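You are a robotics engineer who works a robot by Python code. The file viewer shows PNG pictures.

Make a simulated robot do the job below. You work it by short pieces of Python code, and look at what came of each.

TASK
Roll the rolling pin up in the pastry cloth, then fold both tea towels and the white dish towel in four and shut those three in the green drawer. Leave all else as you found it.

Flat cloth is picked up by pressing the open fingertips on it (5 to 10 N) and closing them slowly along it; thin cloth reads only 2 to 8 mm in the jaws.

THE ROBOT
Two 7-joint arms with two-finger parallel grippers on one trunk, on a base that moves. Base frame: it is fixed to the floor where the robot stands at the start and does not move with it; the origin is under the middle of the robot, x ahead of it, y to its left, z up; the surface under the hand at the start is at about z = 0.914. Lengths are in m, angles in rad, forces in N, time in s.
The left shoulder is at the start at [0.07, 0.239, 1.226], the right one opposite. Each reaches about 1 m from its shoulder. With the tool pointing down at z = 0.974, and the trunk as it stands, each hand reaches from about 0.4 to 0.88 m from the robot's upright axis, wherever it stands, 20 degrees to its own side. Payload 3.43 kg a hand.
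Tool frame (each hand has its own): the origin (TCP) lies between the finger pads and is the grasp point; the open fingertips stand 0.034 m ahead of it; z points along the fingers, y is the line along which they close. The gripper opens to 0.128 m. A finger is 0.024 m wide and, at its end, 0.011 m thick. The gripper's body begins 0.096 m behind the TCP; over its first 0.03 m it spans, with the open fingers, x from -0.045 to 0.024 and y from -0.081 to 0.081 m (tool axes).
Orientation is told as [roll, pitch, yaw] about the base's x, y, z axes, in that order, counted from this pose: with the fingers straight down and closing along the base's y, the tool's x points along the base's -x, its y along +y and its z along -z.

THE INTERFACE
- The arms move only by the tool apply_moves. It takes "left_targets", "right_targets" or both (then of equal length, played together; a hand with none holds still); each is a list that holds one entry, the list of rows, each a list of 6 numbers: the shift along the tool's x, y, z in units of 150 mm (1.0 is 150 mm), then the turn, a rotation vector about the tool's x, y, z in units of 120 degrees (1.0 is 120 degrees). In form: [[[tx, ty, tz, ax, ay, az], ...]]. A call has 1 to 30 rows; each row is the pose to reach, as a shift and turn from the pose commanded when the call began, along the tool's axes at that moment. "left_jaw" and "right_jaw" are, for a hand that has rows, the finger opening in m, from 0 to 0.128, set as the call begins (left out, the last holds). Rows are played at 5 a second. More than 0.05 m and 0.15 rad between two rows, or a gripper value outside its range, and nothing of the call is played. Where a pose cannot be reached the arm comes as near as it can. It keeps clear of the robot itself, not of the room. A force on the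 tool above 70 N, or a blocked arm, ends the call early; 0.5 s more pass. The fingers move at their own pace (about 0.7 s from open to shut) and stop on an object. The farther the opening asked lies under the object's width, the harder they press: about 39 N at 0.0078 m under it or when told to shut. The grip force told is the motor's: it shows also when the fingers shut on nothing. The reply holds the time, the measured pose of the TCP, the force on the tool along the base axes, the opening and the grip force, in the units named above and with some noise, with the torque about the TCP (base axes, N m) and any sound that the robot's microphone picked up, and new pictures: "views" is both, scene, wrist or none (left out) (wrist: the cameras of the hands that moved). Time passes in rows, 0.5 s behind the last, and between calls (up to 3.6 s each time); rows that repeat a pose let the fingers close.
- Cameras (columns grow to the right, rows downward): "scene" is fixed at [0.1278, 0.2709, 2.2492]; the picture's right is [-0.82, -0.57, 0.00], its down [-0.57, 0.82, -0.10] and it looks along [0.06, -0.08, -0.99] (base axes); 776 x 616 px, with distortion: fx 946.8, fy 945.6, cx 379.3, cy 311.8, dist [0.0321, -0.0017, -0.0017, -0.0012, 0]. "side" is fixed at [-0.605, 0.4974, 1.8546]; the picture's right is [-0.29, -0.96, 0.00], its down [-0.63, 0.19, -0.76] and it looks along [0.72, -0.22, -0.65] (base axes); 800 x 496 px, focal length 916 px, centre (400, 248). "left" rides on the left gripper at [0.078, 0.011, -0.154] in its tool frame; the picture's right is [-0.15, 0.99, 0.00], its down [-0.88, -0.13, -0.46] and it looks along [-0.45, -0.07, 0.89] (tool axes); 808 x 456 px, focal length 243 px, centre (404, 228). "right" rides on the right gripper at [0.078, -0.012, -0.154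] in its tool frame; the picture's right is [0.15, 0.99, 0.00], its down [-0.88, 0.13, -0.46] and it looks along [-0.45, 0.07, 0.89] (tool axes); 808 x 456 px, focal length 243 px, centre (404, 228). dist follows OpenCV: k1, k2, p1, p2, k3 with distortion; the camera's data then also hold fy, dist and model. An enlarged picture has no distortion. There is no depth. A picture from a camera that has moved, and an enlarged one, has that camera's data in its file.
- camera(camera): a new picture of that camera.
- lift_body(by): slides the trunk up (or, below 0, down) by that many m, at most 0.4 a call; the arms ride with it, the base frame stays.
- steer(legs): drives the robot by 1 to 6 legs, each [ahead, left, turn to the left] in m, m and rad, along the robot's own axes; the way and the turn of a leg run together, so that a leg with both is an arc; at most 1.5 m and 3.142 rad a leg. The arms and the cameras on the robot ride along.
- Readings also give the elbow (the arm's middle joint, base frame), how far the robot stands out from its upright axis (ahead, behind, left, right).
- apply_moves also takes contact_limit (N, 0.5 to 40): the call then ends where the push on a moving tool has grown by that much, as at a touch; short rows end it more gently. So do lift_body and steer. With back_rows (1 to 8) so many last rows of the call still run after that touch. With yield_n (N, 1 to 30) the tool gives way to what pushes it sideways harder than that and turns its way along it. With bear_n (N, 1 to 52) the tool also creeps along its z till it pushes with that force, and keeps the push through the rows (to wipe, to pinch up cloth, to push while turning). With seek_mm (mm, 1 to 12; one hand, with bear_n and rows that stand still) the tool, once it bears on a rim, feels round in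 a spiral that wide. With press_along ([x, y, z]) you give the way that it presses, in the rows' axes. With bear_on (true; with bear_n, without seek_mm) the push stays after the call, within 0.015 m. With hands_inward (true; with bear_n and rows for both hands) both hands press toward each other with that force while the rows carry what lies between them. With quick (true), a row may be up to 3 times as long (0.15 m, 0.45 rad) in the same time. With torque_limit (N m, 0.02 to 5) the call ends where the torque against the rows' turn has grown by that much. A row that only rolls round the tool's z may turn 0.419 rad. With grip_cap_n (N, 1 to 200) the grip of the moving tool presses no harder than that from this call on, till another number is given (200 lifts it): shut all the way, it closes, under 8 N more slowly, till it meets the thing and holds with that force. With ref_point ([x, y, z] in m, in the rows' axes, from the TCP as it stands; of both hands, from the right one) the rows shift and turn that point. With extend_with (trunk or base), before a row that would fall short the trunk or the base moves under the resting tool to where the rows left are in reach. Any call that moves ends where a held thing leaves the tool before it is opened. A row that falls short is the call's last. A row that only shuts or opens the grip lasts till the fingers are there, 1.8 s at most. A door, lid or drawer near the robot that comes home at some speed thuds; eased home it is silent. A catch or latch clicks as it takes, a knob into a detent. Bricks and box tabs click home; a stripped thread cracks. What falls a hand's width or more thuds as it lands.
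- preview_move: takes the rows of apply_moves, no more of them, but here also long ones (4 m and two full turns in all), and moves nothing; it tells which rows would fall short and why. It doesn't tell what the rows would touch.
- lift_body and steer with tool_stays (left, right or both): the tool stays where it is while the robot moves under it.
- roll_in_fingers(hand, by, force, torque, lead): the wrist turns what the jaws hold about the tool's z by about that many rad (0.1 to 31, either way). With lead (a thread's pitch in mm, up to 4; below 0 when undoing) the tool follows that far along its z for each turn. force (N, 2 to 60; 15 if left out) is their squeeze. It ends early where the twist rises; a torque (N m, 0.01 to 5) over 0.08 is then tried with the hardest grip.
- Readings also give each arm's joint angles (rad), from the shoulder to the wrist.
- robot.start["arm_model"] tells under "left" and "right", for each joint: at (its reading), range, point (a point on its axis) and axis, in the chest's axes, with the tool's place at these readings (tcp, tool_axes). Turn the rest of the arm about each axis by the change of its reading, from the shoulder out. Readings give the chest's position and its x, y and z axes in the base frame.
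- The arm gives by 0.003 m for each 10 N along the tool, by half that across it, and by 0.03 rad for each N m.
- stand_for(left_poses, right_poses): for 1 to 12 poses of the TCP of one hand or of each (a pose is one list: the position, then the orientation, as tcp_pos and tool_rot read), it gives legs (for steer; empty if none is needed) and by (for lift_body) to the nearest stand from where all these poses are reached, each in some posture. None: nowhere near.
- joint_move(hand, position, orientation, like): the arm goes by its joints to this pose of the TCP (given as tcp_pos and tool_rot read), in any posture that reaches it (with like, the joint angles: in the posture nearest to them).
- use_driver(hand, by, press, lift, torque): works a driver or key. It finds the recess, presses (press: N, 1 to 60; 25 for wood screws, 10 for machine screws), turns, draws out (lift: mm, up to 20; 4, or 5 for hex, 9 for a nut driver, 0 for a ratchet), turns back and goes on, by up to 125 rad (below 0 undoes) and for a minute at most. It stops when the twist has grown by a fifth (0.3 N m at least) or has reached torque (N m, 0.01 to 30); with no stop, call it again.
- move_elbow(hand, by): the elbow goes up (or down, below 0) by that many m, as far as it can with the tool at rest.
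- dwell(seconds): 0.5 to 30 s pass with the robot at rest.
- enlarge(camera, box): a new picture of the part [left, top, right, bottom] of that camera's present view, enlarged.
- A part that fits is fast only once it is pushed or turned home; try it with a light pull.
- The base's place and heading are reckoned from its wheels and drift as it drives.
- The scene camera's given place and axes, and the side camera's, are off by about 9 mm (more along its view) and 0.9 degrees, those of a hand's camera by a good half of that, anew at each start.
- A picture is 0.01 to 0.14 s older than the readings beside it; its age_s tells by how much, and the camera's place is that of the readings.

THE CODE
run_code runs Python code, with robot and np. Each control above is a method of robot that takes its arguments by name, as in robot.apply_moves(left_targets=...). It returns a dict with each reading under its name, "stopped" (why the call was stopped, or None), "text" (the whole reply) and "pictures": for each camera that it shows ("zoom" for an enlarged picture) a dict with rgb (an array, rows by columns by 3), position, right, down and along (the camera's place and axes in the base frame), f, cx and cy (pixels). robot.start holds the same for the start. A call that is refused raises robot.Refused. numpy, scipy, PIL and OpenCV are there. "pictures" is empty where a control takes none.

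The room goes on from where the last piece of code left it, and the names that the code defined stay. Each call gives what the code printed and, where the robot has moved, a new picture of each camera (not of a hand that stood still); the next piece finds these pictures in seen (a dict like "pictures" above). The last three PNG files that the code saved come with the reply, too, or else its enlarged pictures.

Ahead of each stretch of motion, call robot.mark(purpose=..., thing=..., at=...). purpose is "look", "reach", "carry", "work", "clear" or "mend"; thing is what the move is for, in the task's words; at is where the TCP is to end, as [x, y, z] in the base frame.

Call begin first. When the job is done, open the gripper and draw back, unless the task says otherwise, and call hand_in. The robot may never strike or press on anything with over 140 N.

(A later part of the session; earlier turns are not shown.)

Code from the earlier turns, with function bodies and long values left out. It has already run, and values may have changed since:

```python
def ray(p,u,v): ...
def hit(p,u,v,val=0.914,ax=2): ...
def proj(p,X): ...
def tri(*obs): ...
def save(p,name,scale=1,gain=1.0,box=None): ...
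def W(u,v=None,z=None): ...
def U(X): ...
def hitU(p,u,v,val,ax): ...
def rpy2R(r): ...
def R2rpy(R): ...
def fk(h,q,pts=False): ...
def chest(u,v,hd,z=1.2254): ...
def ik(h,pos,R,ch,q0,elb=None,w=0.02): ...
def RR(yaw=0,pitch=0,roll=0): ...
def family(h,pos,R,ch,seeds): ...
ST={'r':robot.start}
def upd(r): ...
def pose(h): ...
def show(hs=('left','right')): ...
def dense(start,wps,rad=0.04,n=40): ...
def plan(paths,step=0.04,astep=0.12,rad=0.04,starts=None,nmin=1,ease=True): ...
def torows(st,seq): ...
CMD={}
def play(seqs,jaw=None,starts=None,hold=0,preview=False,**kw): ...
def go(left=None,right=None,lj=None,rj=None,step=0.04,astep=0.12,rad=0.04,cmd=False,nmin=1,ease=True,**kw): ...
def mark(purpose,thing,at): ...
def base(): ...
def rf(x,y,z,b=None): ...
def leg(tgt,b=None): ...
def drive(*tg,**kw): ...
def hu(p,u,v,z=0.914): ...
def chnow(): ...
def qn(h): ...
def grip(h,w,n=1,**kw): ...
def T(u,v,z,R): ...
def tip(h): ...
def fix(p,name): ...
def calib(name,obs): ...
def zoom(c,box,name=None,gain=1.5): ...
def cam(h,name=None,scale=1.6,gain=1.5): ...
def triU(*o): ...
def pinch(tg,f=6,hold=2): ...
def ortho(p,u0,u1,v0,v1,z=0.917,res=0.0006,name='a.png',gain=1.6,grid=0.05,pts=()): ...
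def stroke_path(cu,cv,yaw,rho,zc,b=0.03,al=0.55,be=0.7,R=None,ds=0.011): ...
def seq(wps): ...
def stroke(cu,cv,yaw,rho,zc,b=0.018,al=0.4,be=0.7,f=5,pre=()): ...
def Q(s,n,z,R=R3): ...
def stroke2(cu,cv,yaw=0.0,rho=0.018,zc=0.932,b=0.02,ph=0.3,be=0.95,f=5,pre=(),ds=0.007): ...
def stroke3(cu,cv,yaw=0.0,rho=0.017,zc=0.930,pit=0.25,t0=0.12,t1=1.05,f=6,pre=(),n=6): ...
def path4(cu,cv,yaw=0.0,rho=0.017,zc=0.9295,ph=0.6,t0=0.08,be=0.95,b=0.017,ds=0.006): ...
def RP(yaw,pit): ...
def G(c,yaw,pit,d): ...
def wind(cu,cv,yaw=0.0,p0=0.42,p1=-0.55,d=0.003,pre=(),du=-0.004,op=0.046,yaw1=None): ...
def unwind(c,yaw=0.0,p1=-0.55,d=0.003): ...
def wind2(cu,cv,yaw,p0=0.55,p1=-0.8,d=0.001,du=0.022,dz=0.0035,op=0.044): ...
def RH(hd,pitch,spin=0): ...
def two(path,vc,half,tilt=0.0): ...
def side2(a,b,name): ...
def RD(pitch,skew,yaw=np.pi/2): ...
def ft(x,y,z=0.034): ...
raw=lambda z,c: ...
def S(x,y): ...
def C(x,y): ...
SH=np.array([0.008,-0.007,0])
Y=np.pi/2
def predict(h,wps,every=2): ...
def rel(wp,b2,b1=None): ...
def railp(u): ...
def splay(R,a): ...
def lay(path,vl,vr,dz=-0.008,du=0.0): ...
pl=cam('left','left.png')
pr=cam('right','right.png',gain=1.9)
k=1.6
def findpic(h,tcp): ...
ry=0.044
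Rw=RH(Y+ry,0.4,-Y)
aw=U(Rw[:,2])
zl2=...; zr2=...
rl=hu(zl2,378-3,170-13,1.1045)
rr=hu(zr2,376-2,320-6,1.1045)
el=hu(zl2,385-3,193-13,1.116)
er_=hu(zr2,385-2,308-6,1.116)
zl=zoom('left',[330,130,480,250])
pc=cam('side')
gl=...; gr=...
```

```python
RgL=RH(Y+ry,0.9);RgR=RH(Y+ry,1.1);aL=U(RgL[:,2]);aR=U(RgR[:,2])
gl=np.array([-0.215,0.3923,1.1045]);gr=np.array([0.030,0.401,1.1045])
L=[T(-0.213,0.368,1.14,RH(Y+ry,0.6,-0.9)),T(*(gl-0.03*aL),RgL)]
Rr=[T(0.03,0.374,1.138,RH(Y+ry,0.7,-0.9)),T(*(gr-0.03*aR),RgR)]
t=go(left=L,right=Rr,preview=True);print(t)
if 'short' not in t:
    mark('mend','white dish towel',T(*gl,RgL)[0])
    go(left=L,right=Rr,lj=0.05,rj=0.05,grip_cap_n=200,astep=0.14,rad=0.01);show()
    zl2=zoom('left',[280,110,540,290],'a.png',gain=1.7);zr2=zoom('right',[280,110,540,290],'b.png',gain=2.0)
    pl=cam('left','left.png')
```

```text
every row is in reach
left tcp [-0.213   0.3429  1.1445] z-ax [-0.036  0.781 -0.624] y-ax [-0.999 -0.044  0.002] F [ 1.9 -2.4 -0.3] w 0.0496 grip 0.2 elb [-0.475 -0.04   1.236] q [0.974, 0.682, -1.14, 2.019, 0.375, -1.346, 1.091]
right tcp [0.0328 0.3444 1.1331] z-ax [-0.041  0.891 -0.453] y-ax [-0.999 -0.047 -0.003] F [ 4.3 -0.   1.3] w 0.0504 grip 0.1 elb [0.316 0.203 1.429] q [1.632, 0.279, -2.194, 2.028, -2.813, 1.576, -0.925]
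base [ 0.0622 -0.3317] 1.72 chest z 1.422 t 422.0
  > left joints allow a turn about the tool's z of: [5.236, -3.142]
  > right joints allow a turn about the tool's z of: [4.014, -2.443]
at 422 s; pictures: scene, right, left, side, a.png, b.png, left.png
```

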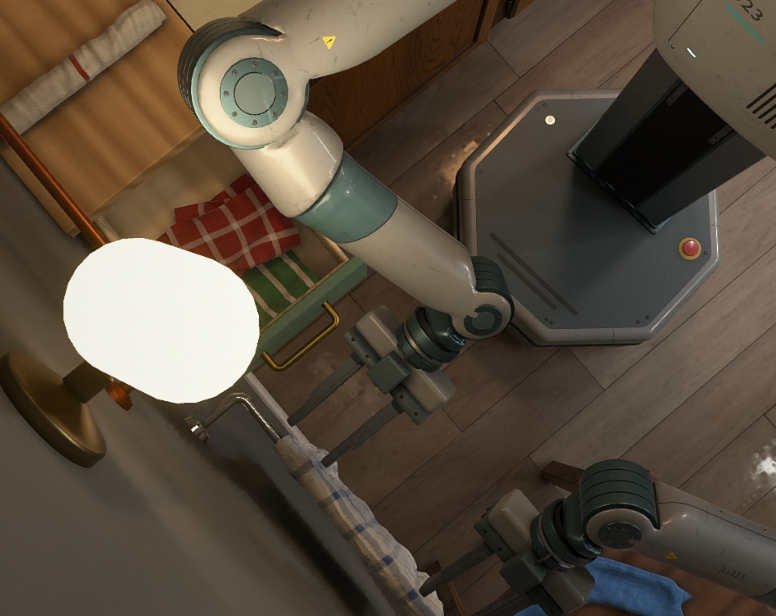

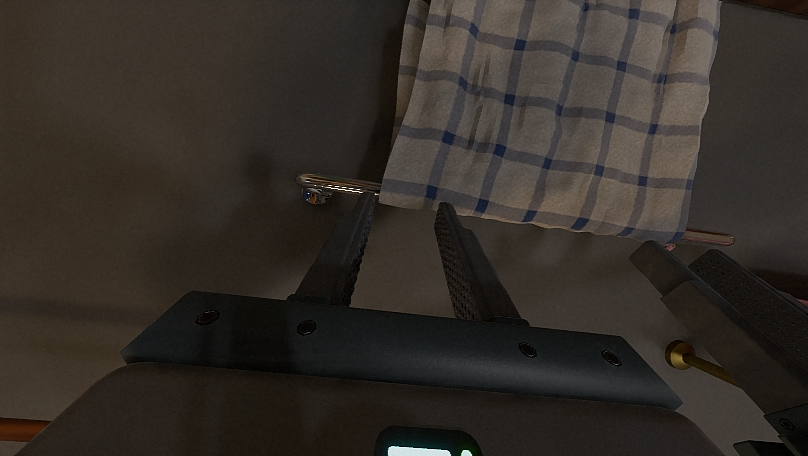

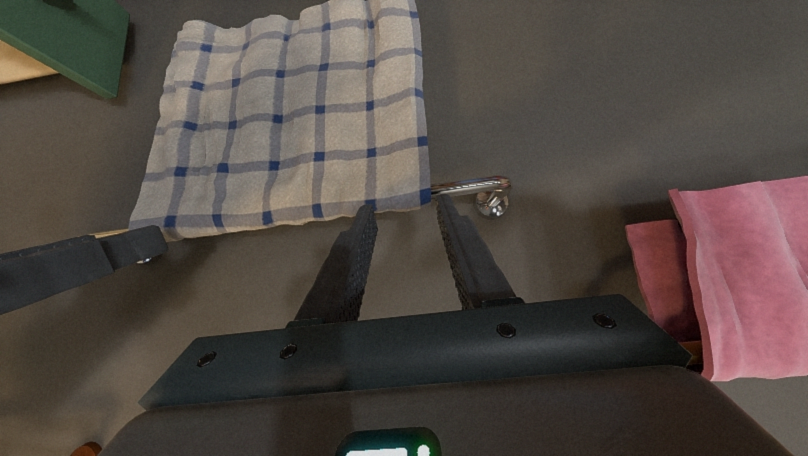

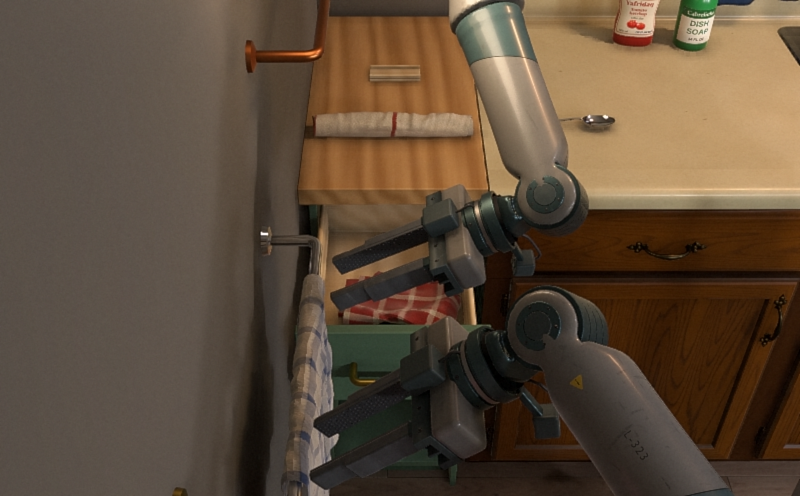

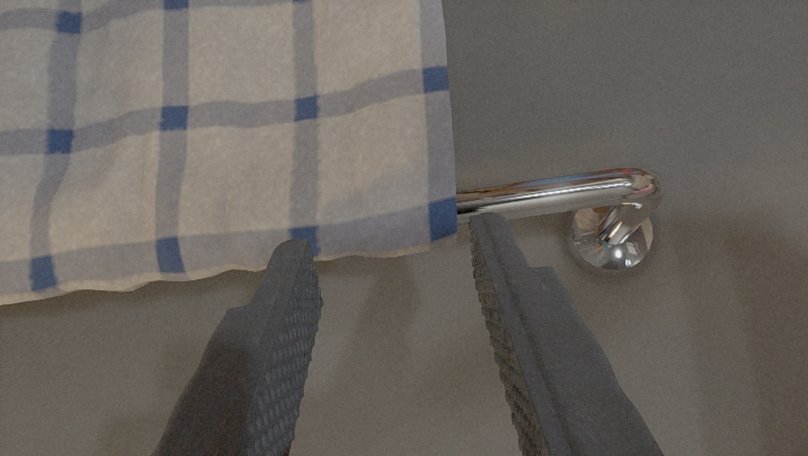

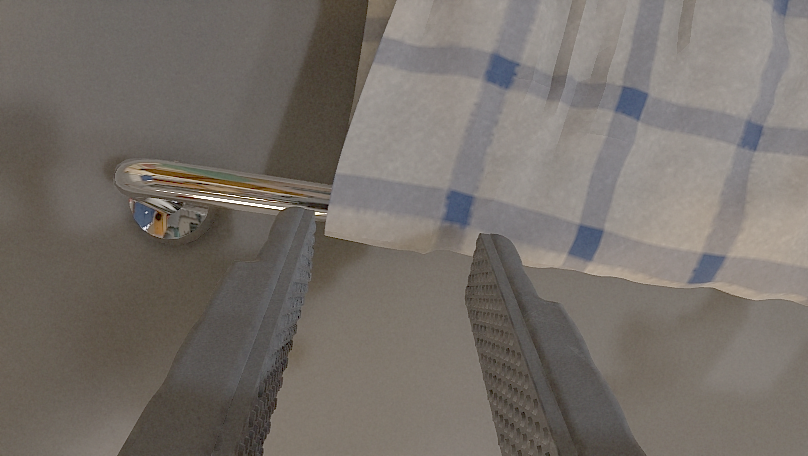

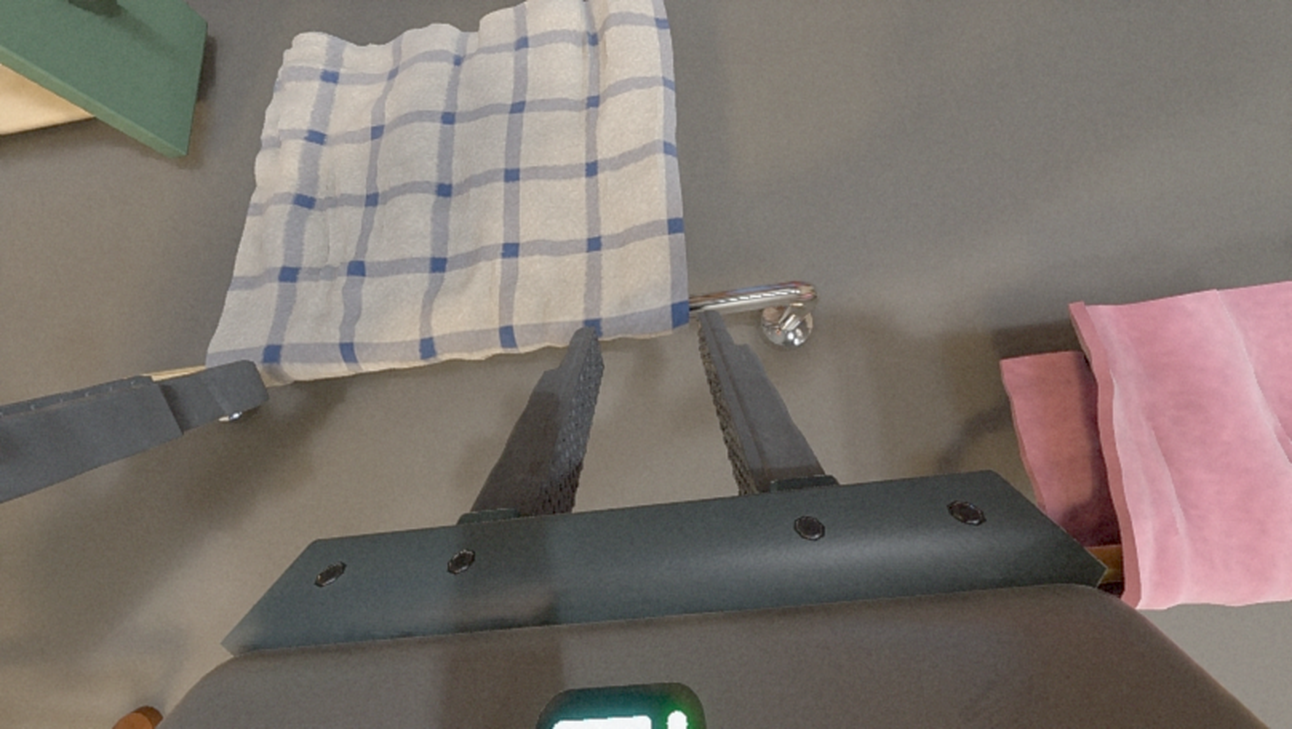

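```python
el=hitU(zl2,455-3,215-13,0.3915-0.009,1);er_=hitU(zr2,330-2,192-6,0.402-0.0105,1);print(el,er_)
print('rail',hitU(zl2,470-3,207-13,0.3912,1),hitU(zr2,320-2,203-6,0.402,1))
nR=U(RgR[:,0])
gl=np.array([el[0]-0.0035+0.025,0.3923,1.1045]);gr=np.array([er_[0]+0.0035-0.025,0.401,1.1045])+0.004*nR;print(gl,gr)
go(left=[T(*(gl-0.011*aL),RgL)],right=[T(*(gr-0.011*aR),RgR)],cmd=True,step=0.015);show()
F0={h:U(ST['r'][h+'_ft_force']) for h in('left','right')}
go(left=[T(*(gl-0.005*aL),RgL)],right=[T(*(gr-0.005*aR),RgR)],cmd=True,hold=2,bear_n=7);show()
for h,a,g in(('left',aL,gl),('right',aR,gr)):print(h,'depth',(tip(h)-g)@a,'push',-(U(ST['r'][h+'_ft_force'])-F0[h])@a)
zoom('left',[300,130,520,270],'a.png',gain=1.7);zoom('right',[300,130,520,270],'b.png',gain=2.0)
```

```text
[-0.2375  0.3825  1.1051] [0.0543 0.3915 1.0973]
rail [-0.2442  0.3912  1.0996] [0.0574 0.402  1.1002]
[-0.216   0.3923  1.1045] [0.0328 0.3992 1.1009]
left tcp [-0.215   0.3578  1.1322] z-ax [-0.033  0.781 -0.624] y-ax [-0.999 -0.041  0.002] F [ 2.4 -2.9 -0.7] w 0.0496 grip 0.0 elb [-0.471 -0.035  1.235] q [0.981, 0.67, -1.161, 1.962, 0.368, -1.297, 1.089]
right tcp [0.035  0.3596 1.121 ] z-ax [-0.042  0.891 -0.453] y-ax [-0.999 -0.048 -0.002] F [4.5 0.  1.3] w 0.0504 grip 0.0 elb [0.318 0.203 1.422] q [1.62, 0.284, -2.206, 1.979, -2.833, 1.531, -0.932]
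base [ 0.0622 -0.3317] 1.72 chest z 1.4211 t 422.9
  > left joints allow a turn about the tool's z of: [5.236, -3.142]
  > right joints allow a turn about the tool's z of: [4.014, -2.443]
left tcp [-0.2147  0.3601  1.1297] z-ax [-0.033  0.781 -0.624] y-ax [-0.999 -0.041  0.002] F [ 1.9 -2.2 -0.3] w 0.0496 grip 0.0 elb [-0.47  -0.034  1.234] q [0.979, 0.665, -1.162, 1.948, 0.365, -1.286, 1.086]
right tcp [0.0341 0.3651 1.1181] z-ax [-0.044  0.891 -0.453] y-ax [-0.999 -0.05  -0.001] F [ 5.1 -3.8  3.5] w 0.0504 grip 0.1 elb [0.318 0.203 1.42 ] q [1.614, 0.284, -2.208, 1.955, -2.838, 1.508, -0.937]
base [ 0.0622 -0.3317] 1.72 chest z 1.4212 t 423.8
  > left joints allow a turn about the tool's z of: [5.236, -3.142]
  > right joints allow a turn about the tool's z of: [4.014, -2.443]
left depth -0.006918015082224847 push -0.3183900136365261
right depth -0.004199639873959671 push 4.38760092875123
at 424 s; pictures: scene, right, left, side, a.png, b.png
```

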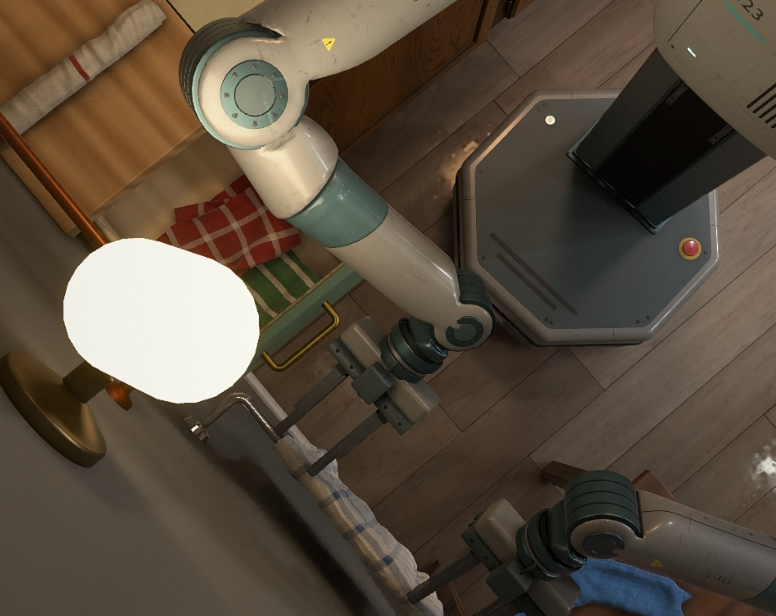

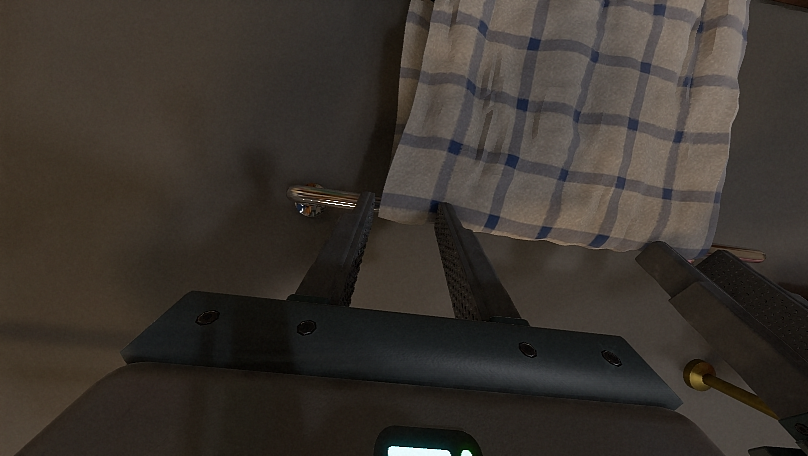

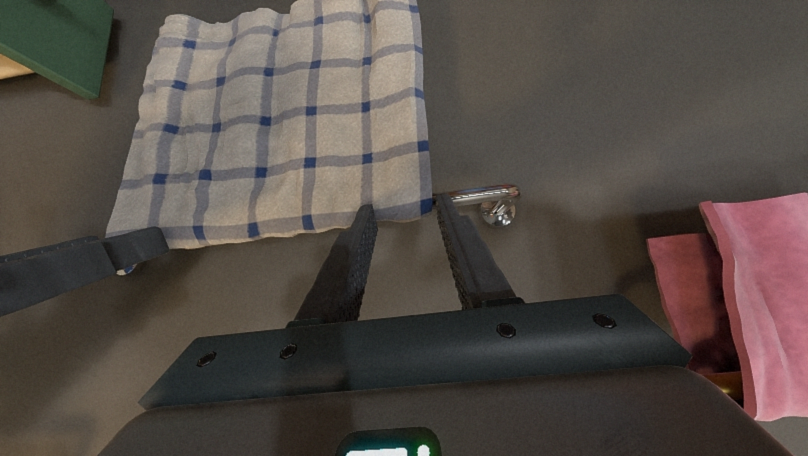

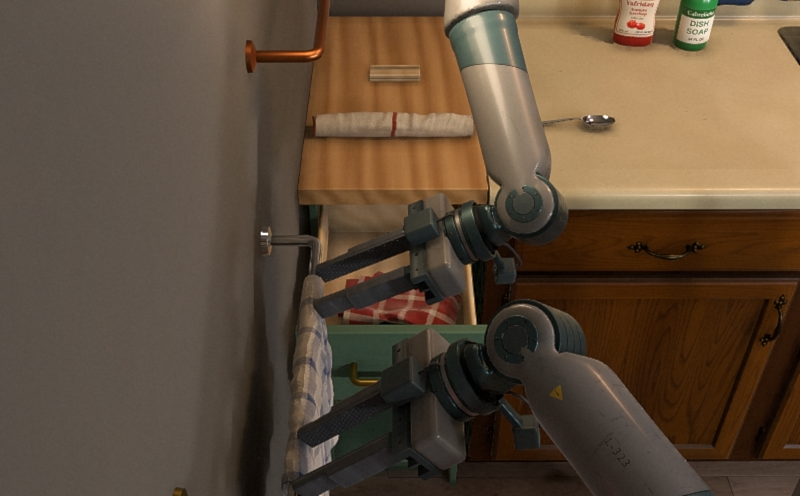

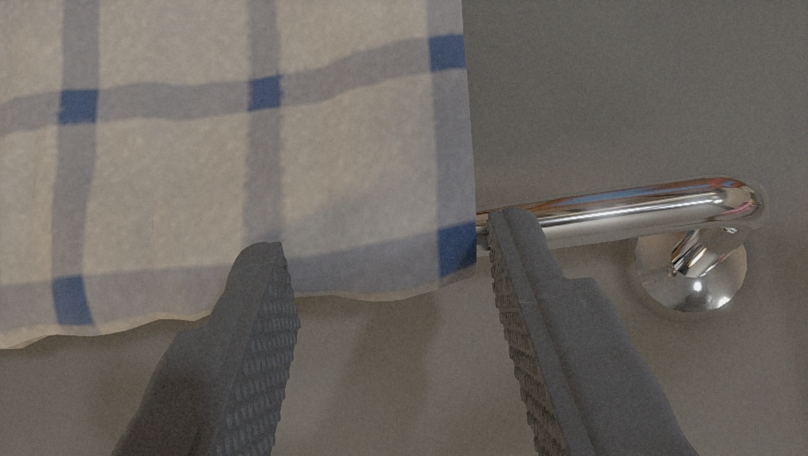

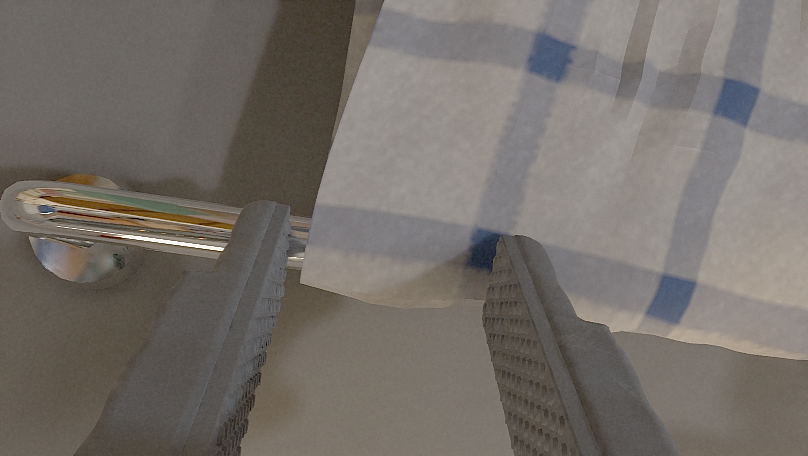

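```python
nL=U(RgL[:,0]);gl=gl+0.003*nL
CMD.pop('left',None)
go(left=[T(*(gl-0.0035*aL),RgL)],hold=3,bear_n=7);CMD.clear();show(['left'])
pushL=-(U(ST['r']['left_ft_force'])-F0['left'])@aL;print('depth',(tip('left')-gl)@aL,'push',pushL)
if pushL>3:
    er=np.array([np.cos(ry),np.sin(ry),0]);ss=(0.002,0.008,0.014,0.02,0.024,0.024)
    tl=tip('left');tr=tip('right')
    play({'right':seq([T(*(tr+0.0012*aR-er*s),RgR) for s in ss])},{'right':0.0},bear_n=7,grip_cap_n=35);CMD.clear()
    play({'left':seq([T(*(tl+0.001*aL+er*s),RgL) for s in ss])},{'left':0.0},bear_n=7,grip_cap_n=35);CMD.clear();show()
    zoom('right',[280,100,560,280],'b.png',gain=2.0);zoom('left',[250,100,530,280],'a.png',gain=1.7)
```

```text
left tcp [-0.2143  0.3604  1.1271] z-ax [-0.032  0.786 -0.617] y-ax [-0.999 -0.046 -0.006] F [ 1.4 -5.9  3.3] w 0.0496 grip 0.0 elb [-0.469 -0.036  1.23 ] q [0.967, 0.663, -1.159, 1.943, 0.351, -1.276, 1.094]
base [ 0.0622 -0.3317] 1.72 chest z 1.4212 t 424.8
  > left joints allow a turn about the tool's z of: [5.236, -3.142]
depth -0.005052144017665489 push 4.736659239983497
left tcp [-0.1907  0.3614  1.1272] z-ax [-0.039  0.784 -0.62 ] y-ax [-0.999 -0.048  0.003] F [ 0.3 -6.8  3. ] w 0.0028 grip 34.6 elb [-0.452 -0.022  1.225] q [0.972, 0.609, -1.168, 1.937, 0.328, -1.328, 1.103]
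right tcp [0.0101 0.3641 1.1185] z-ax [-0.033  0.891 -0.454] y-ax [-0.999 -0.038 -0.001] F [ 5.5 -4.9  3.3] w 0.0028 grip 38.7 elb [0.295 0.204 1.416] q [1.602, 0.232, -2.182, 1.909, -2.801, 1.518, -0.944]
base [ 0.0622 -0.3317] 1.72 chest z 1.4212 t 428.5
  > left joints allow a turn about the tool's z of: [5.236, -2.967]
at 430 s; pictures: scene, right, left, side, b.png, a.png
```

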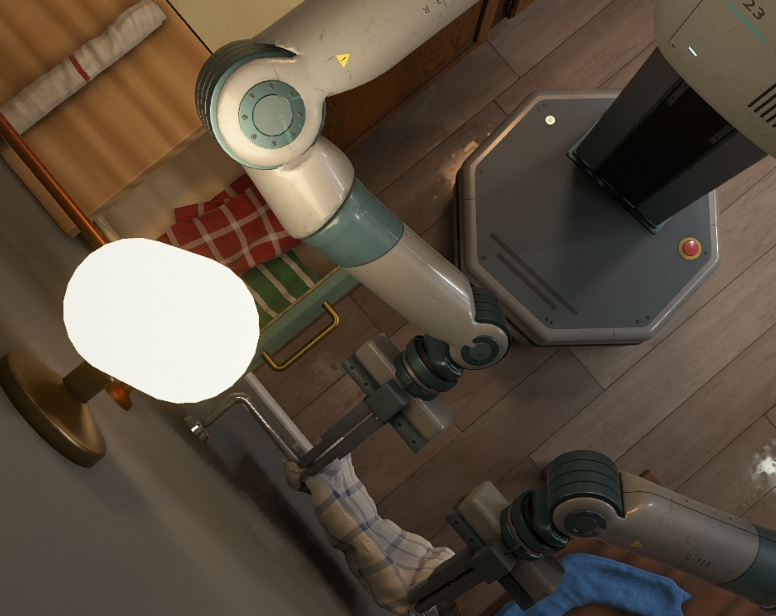

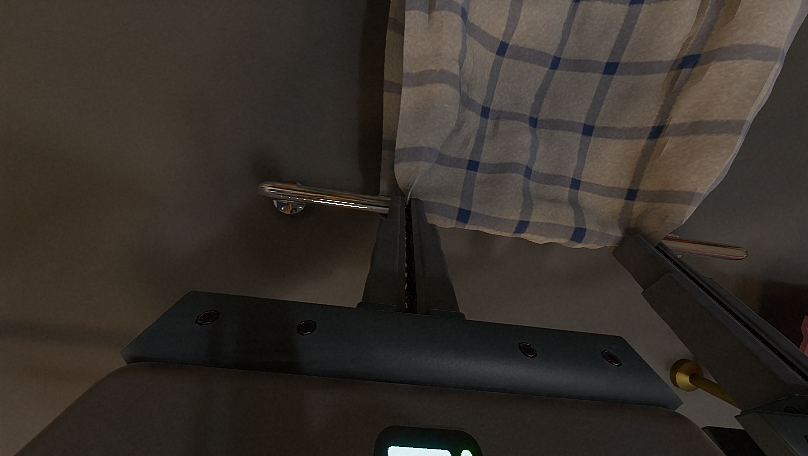

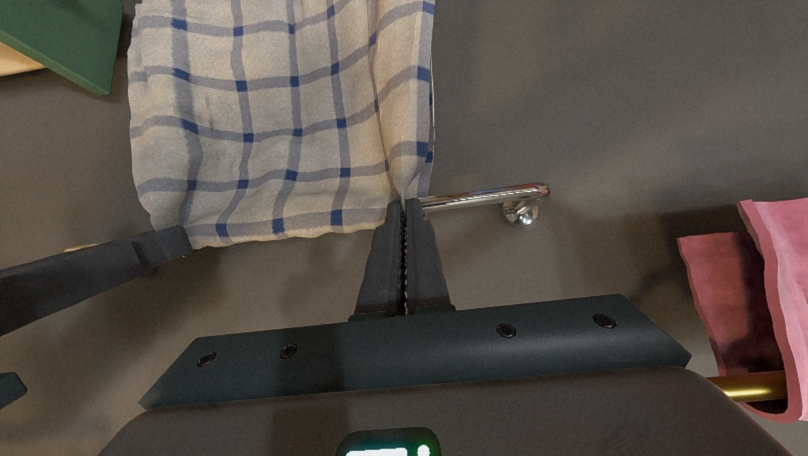

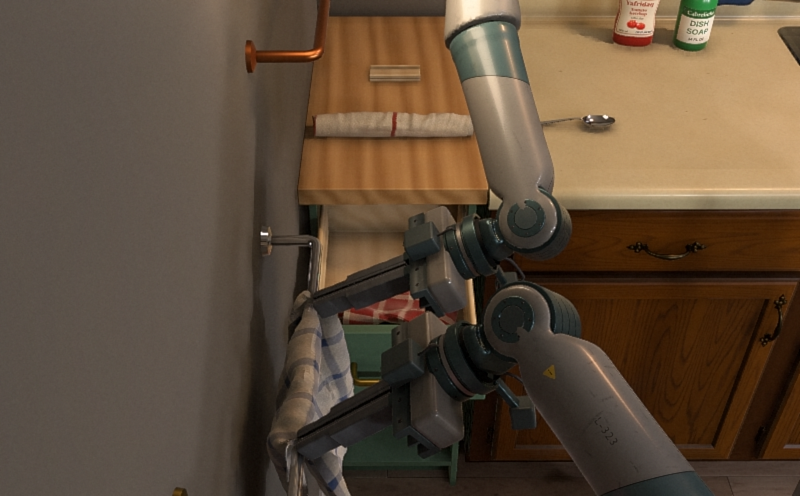

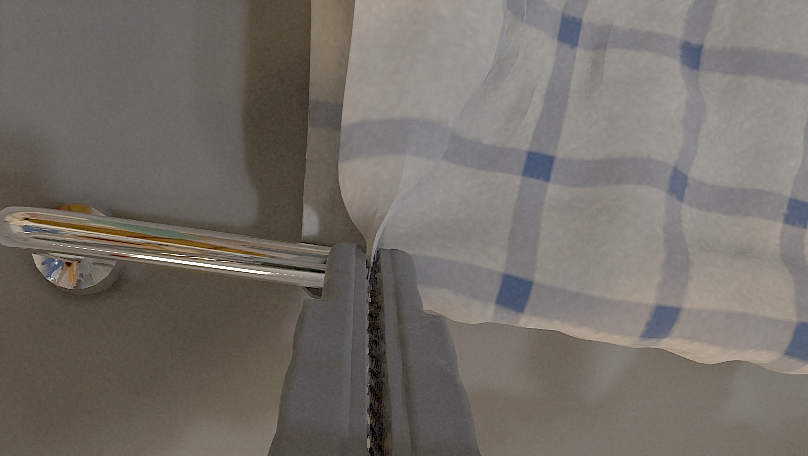

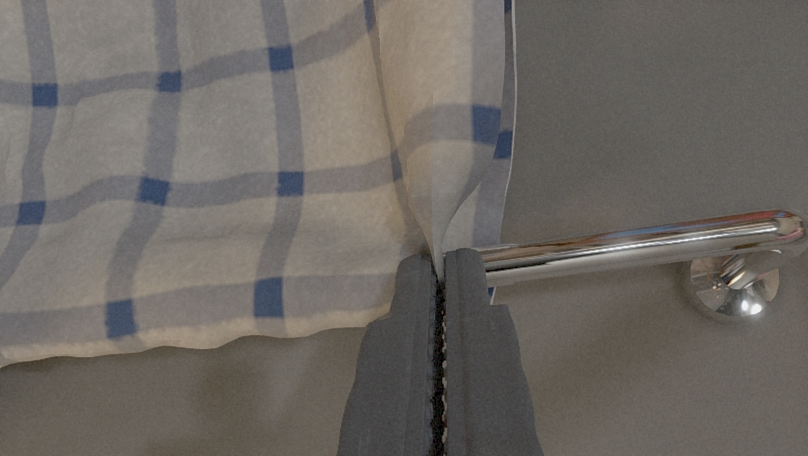

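```python
def pair(v,z,pl_,pr_,ul=-0.192,d=0.2):
    return T(ul,v,z,RH(Y+ry,pl_)),T(ul+d,v+d*ry,z,RH(Y+ry,pr_))
P=[pair(0.36,1.145,0.85,0.95),pair(0.28,1.225,0.65,0.65,-0.185),pair(0.18,1.22,0.45,0.45,-0.17)]
L=[p[0] for p in P];Rr=[p[1] for p in P]
predict('left',L,4);predict('right',Rr,4)
t=go(left=L,right=Rr,preview=True);print(t)
if 'short' not in t:
    mark('carry','white dish towel',L[-1][0])
    go(left=L,right=Rr,step=0.028);show()
    pl=cam('left','left.png');pr=cam('right','right.png',gain=2)
```

```text
0 tip [-0.19  0.38  1.12] elb [-0.45 -0.02  1.23] wr [-0.18  0.17  1.29] [ 0.99  0.62 -1.16  1.96  0.37 -1.35  1.1 ] 0.0 0.0
4 tip [-0.19  0.31  1.2 ] elb [-0.47 -0.    1.29] wr [-0.18  0.13  1.4 ] [ 1.14  0.64 -1.07  2.16  0.72 -1.68  1.12] 0.0 0.0
8 tip [-0.17  0.19  1.22] elb [-0.46  0.01  1.31] wr [-0.17  0.07  1.46] [ 1.21  0.63 -0.99  2.33  1.08 -1.95  1.31] 0.0 0.0
9 tip [-0.17  0.18  1.22] elb [-0.46  0.01  1.31] wr [-0.16  0.06  1.46] [ 1.21  0.62 -0.99  2.35  1.13 -1.98  1.34] 0.0 0.0
0 tip [0.01 0.39 1.11] elb [0.3  0.2  1.43] wr [0.02 0.15 1.25] [ 1.63  0.24 -2.16  1.92 -2.74  1.5  -0.97] 0.0 0.0
4 tip [0.01 0.32 1.2 ] elb [0.33 0.19 1.52] wr [0.02 0.13 1.4 ] [ 1.83  0.32 -1.95  2.09 -2.22  1.45 -1.14] 0.0 0.0
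8 tip [0.03 0.2  1.22] elb [0.34 0.18 1.55] wr [0.03 0.08 1.46] [ 1.9   0.35 -1.81  2.24 -1.84  1.48 -1.12] 0.0 0.0
9 tip [0.03 0.19 1.22] elb [0.34 0.18 1.55] wr [0.04 0.07 1.46] [ 1.91  0.35 -1.8   2.27 -1.81  1.48 -1.1 ] 0.0 0.0
every row is in reach
left tcp [-0.17    0.1686  1.2493] z-ax [-0.017  0.428 -0.903] y-ax [-0.999 -0.04   0.   ] F [ 1.7 -1.1 -0.6] w 0.0028 grip 34.3 elb [-0.489  0.007  1.387] q [1.443, 0.703, -1.269, 2.36, 1.201, -1.759, 1.447]
right tcp [0.0309 0.1767 1.2494] z-ax [-0.02   0.435 -0.9  ] y-ax [-0.999 -0.046  0.   ] F [2.  0.5 0.2] w 0.0028 grip 39.4 elb [0.344 0.18  1.551] q [1.906, 0.351, -1.794, 2.279, -1.81, 1.487, -1.091]
base [ 0.0622 -0.3317] 1.72 chest z 1.4218 t 433.0
  > left joints allow a turn about the tool's z of: [4.538, -1.571]
  > right joints allow a turn about the tool's z of: [4.189, -1.92]
at 435 s; pictures: scene, right, left, side, left.png, right.png
```

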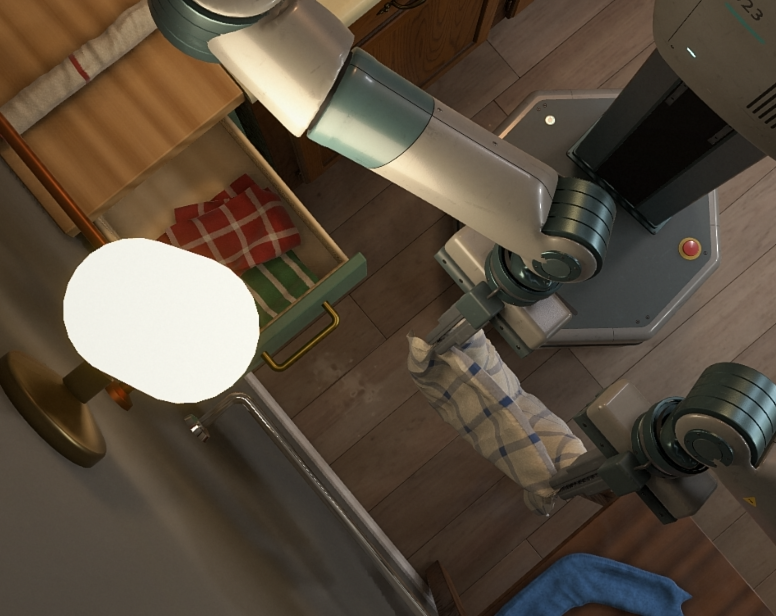

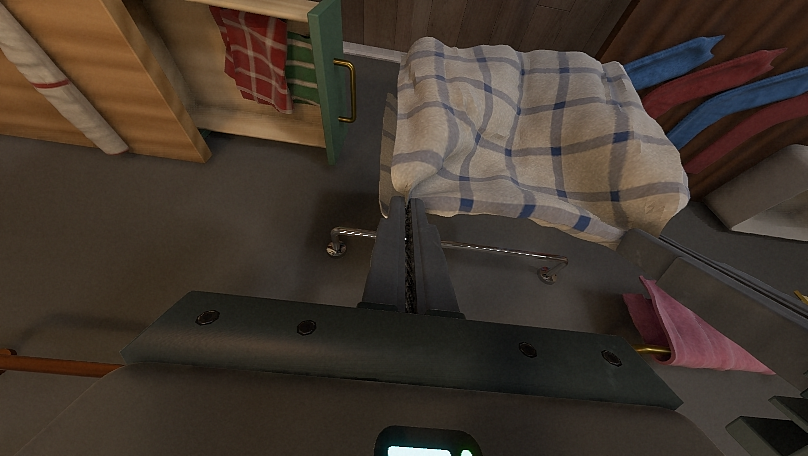

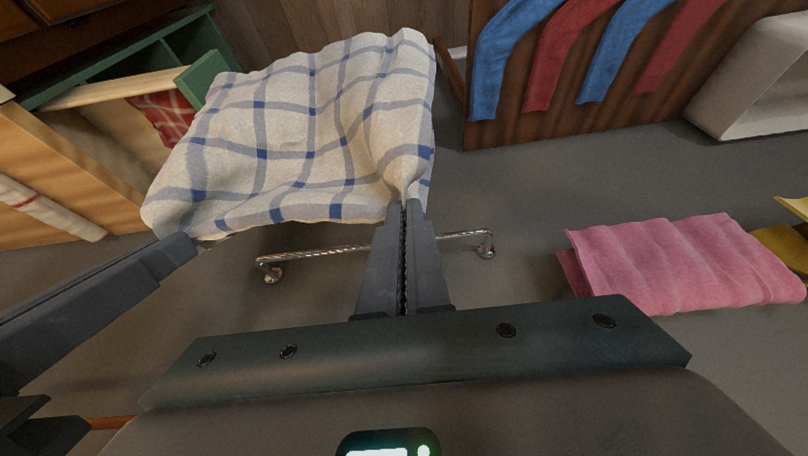

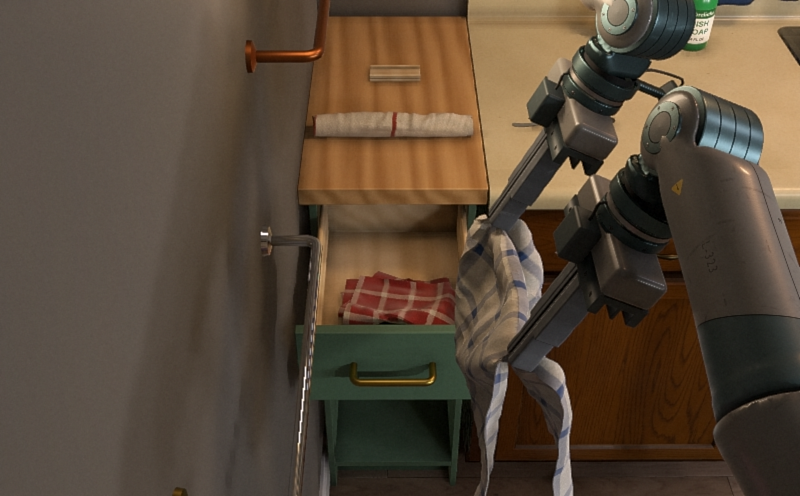

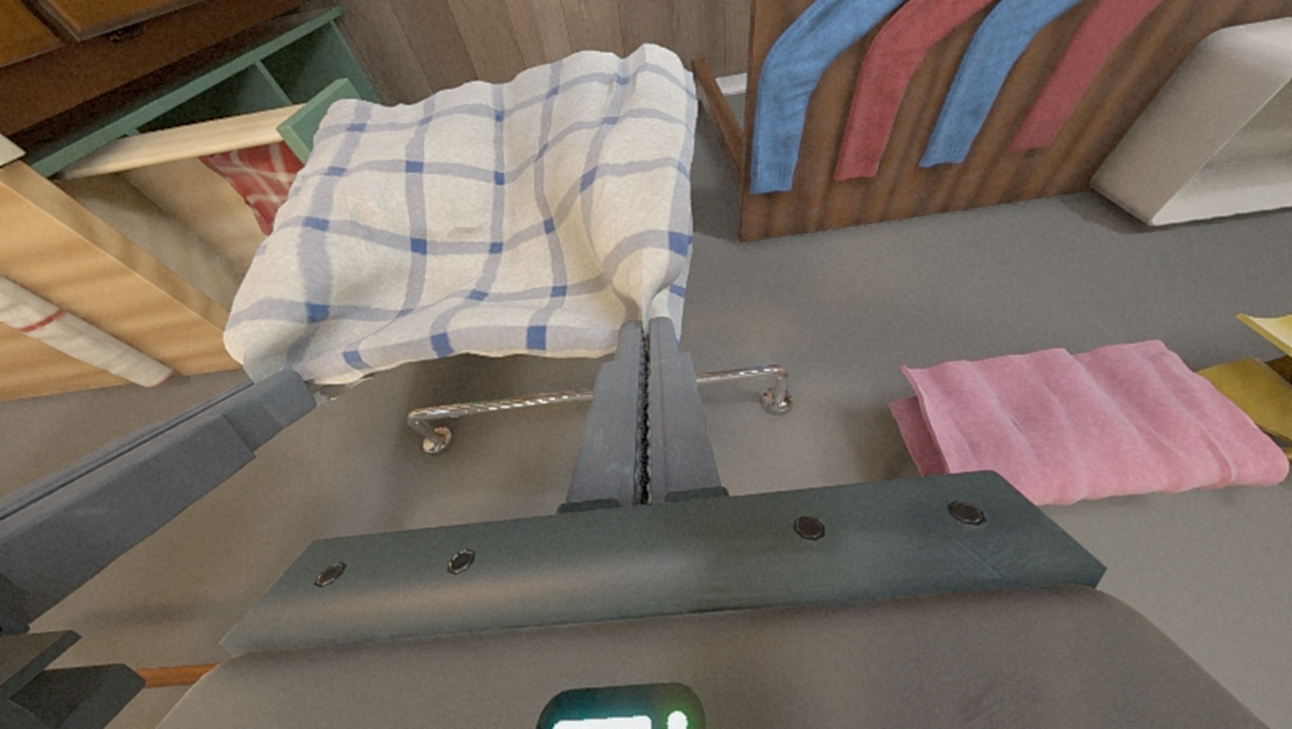

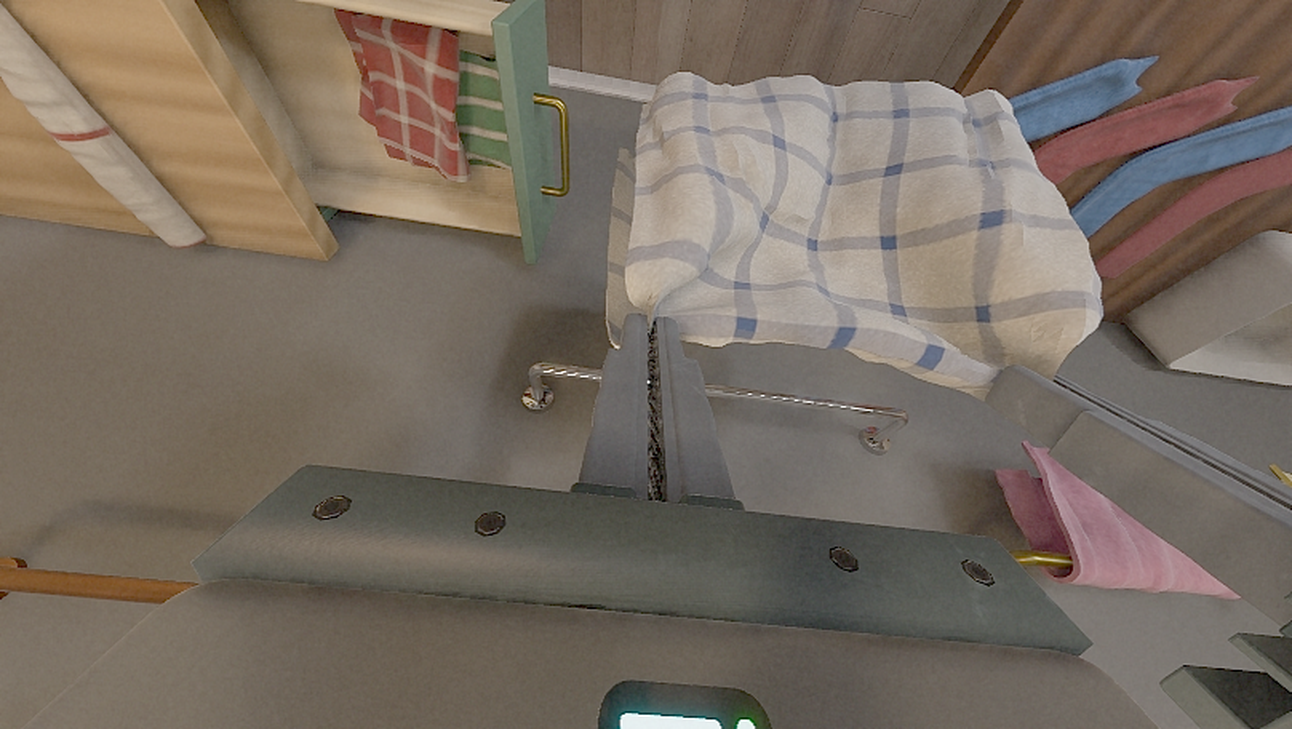

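```python
show()
cam('scene','s.png'); cam('side','d.png')
```

```text
left tcp [-0.17    0.1686  1.2493] z-ax [-0.017  0.428 -0.903] y-ax [-0.999 -0.04   0.   ] F [ 1.7 -1.1 -0.6] w 0.0028 grip 34.3 elb [-0.489  0.007  1.387] q [1.443, 0.703, -1.269, 2.36, 1.201, -1.759, 1.447]
right tcp [0.0309 0.1767 1.2494] z-ax [-0.02   0.435 -0.9  ] y-ax [-0.999 -0.046  0.   ] F [2.  0.5 0.2] w 0.0028 grip 39.4 elb [0.344 0.18  1.551] q [1.906, 0.351, -1.794, 2.279, -1.81, 1.487, -1.091]
base [ 0.0622 -0.3317] 1.72 chest z 1.4218 t 433.0
  > left joints allow a turn about the tool's z of: [4.538, -1.571]
  > right joints allow a turn about the tool's z of: [4.189, -1.92]
at 435 s; pictures: s.png, d.png
```

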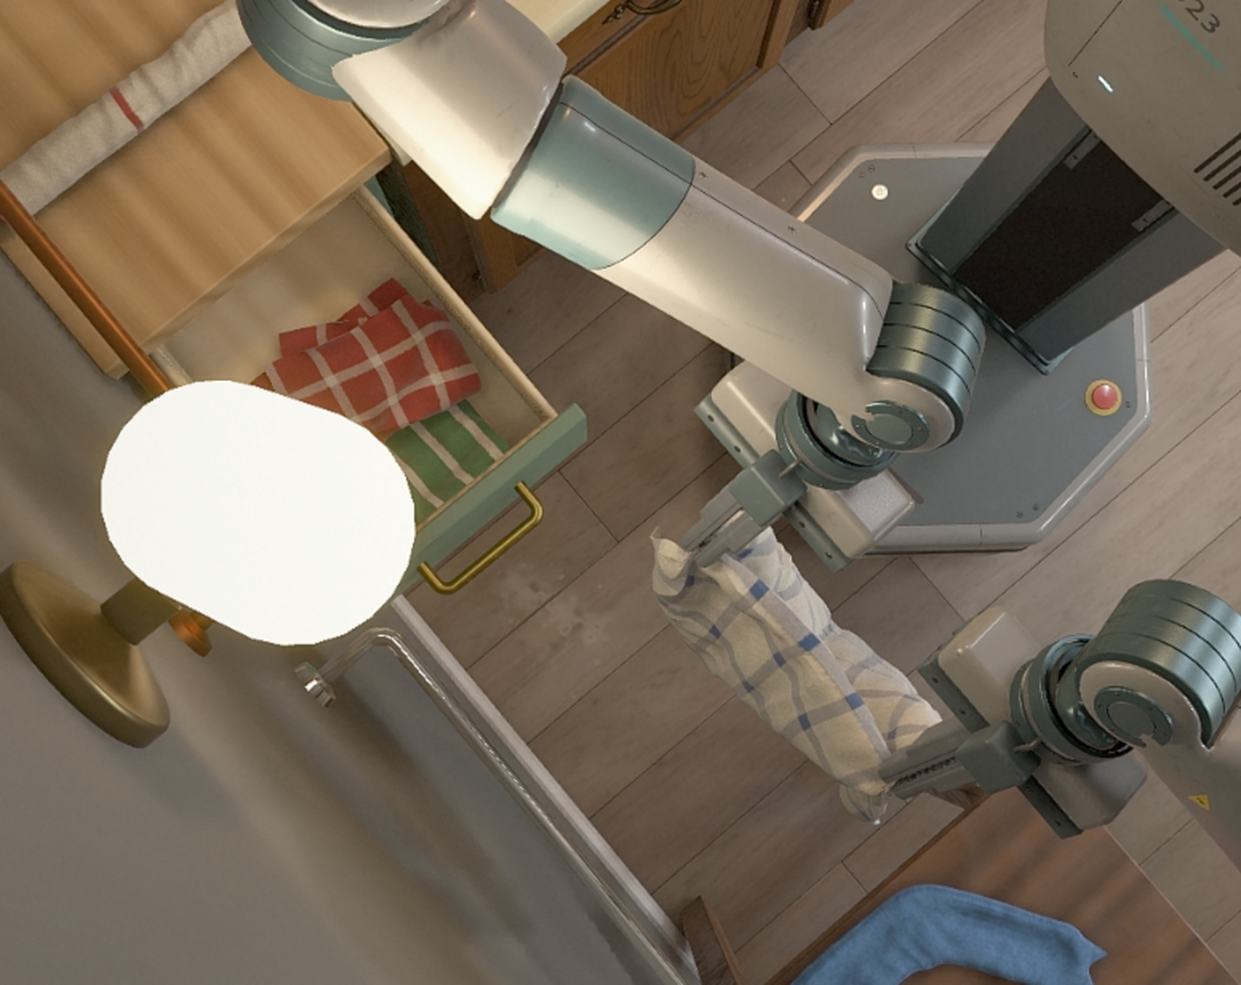

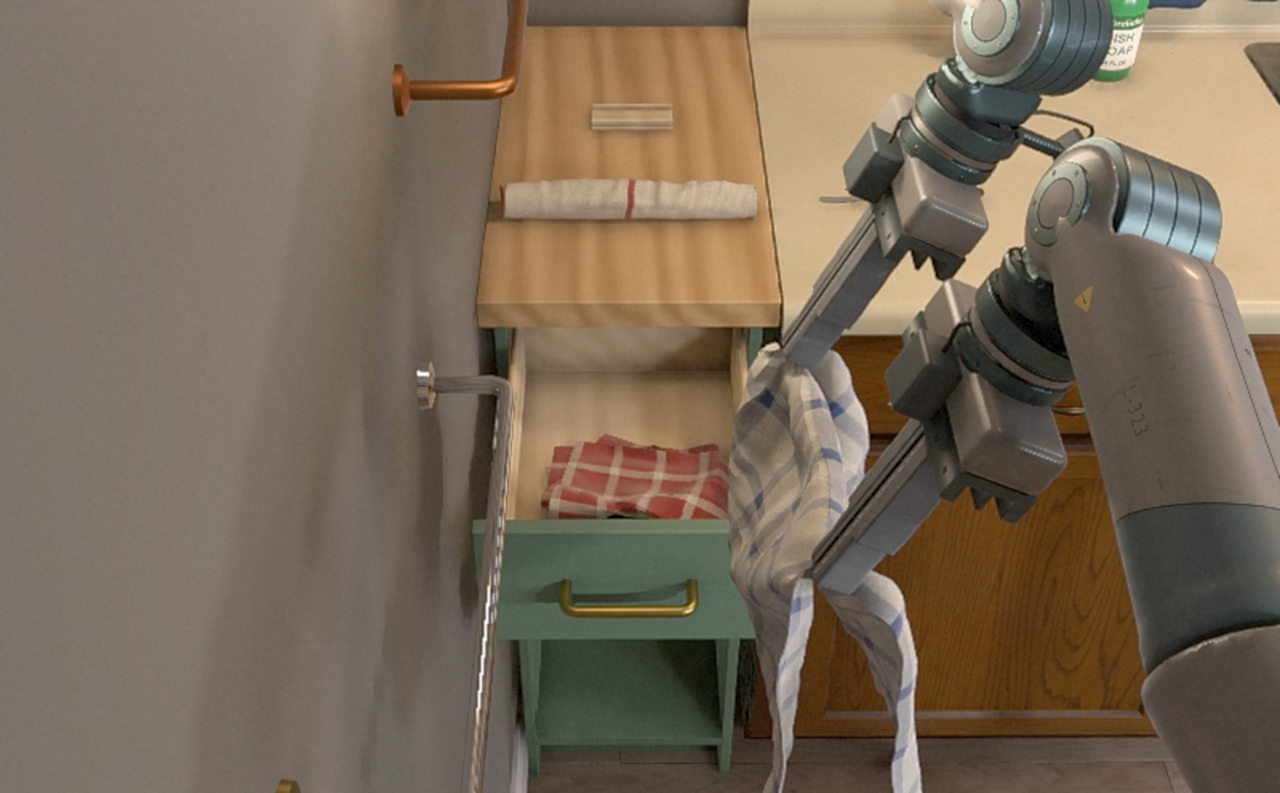

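```python
mark('carry','white dish towel',(0.61,-0.2,1.25))
r=drive((0.075,-0.378,0.62),(0.085,-0.31,0.12))
print(r['stopped']);show()
```

```text
None
left tcp [ 0.5962 -0.1136  1.2501] z-ax [ 0.432 -0.011 -0.902] y-ax [0.026 1.    0.   ] F [-1.5 -1.6 -0.9] w 0.0028 grip 34.9 elb [0.458 0.215 1.388] q [1.443, 0.703, -1.269, 2.363, 1.201, -1.763, 1.45]
right tcp [ 0.5913 -0.3144  1.2502] z-ax [ 0.437 -0.009 -0.9  ] y-ax [0.02 1.   0.  ] F [ 0.3 -2.1 -0.1] w 0.0028 grip 38.9 elb [ 0.575 -0.628  1.552] q [1.908, 0.351, -1.794, 2.281, -1.812, 1.487, -1.093]
base [ 0.0845 -0.3136] 0.081 chest z 1.4218 t 440.1
at 441 s; pictures: scene, right, left, side
```

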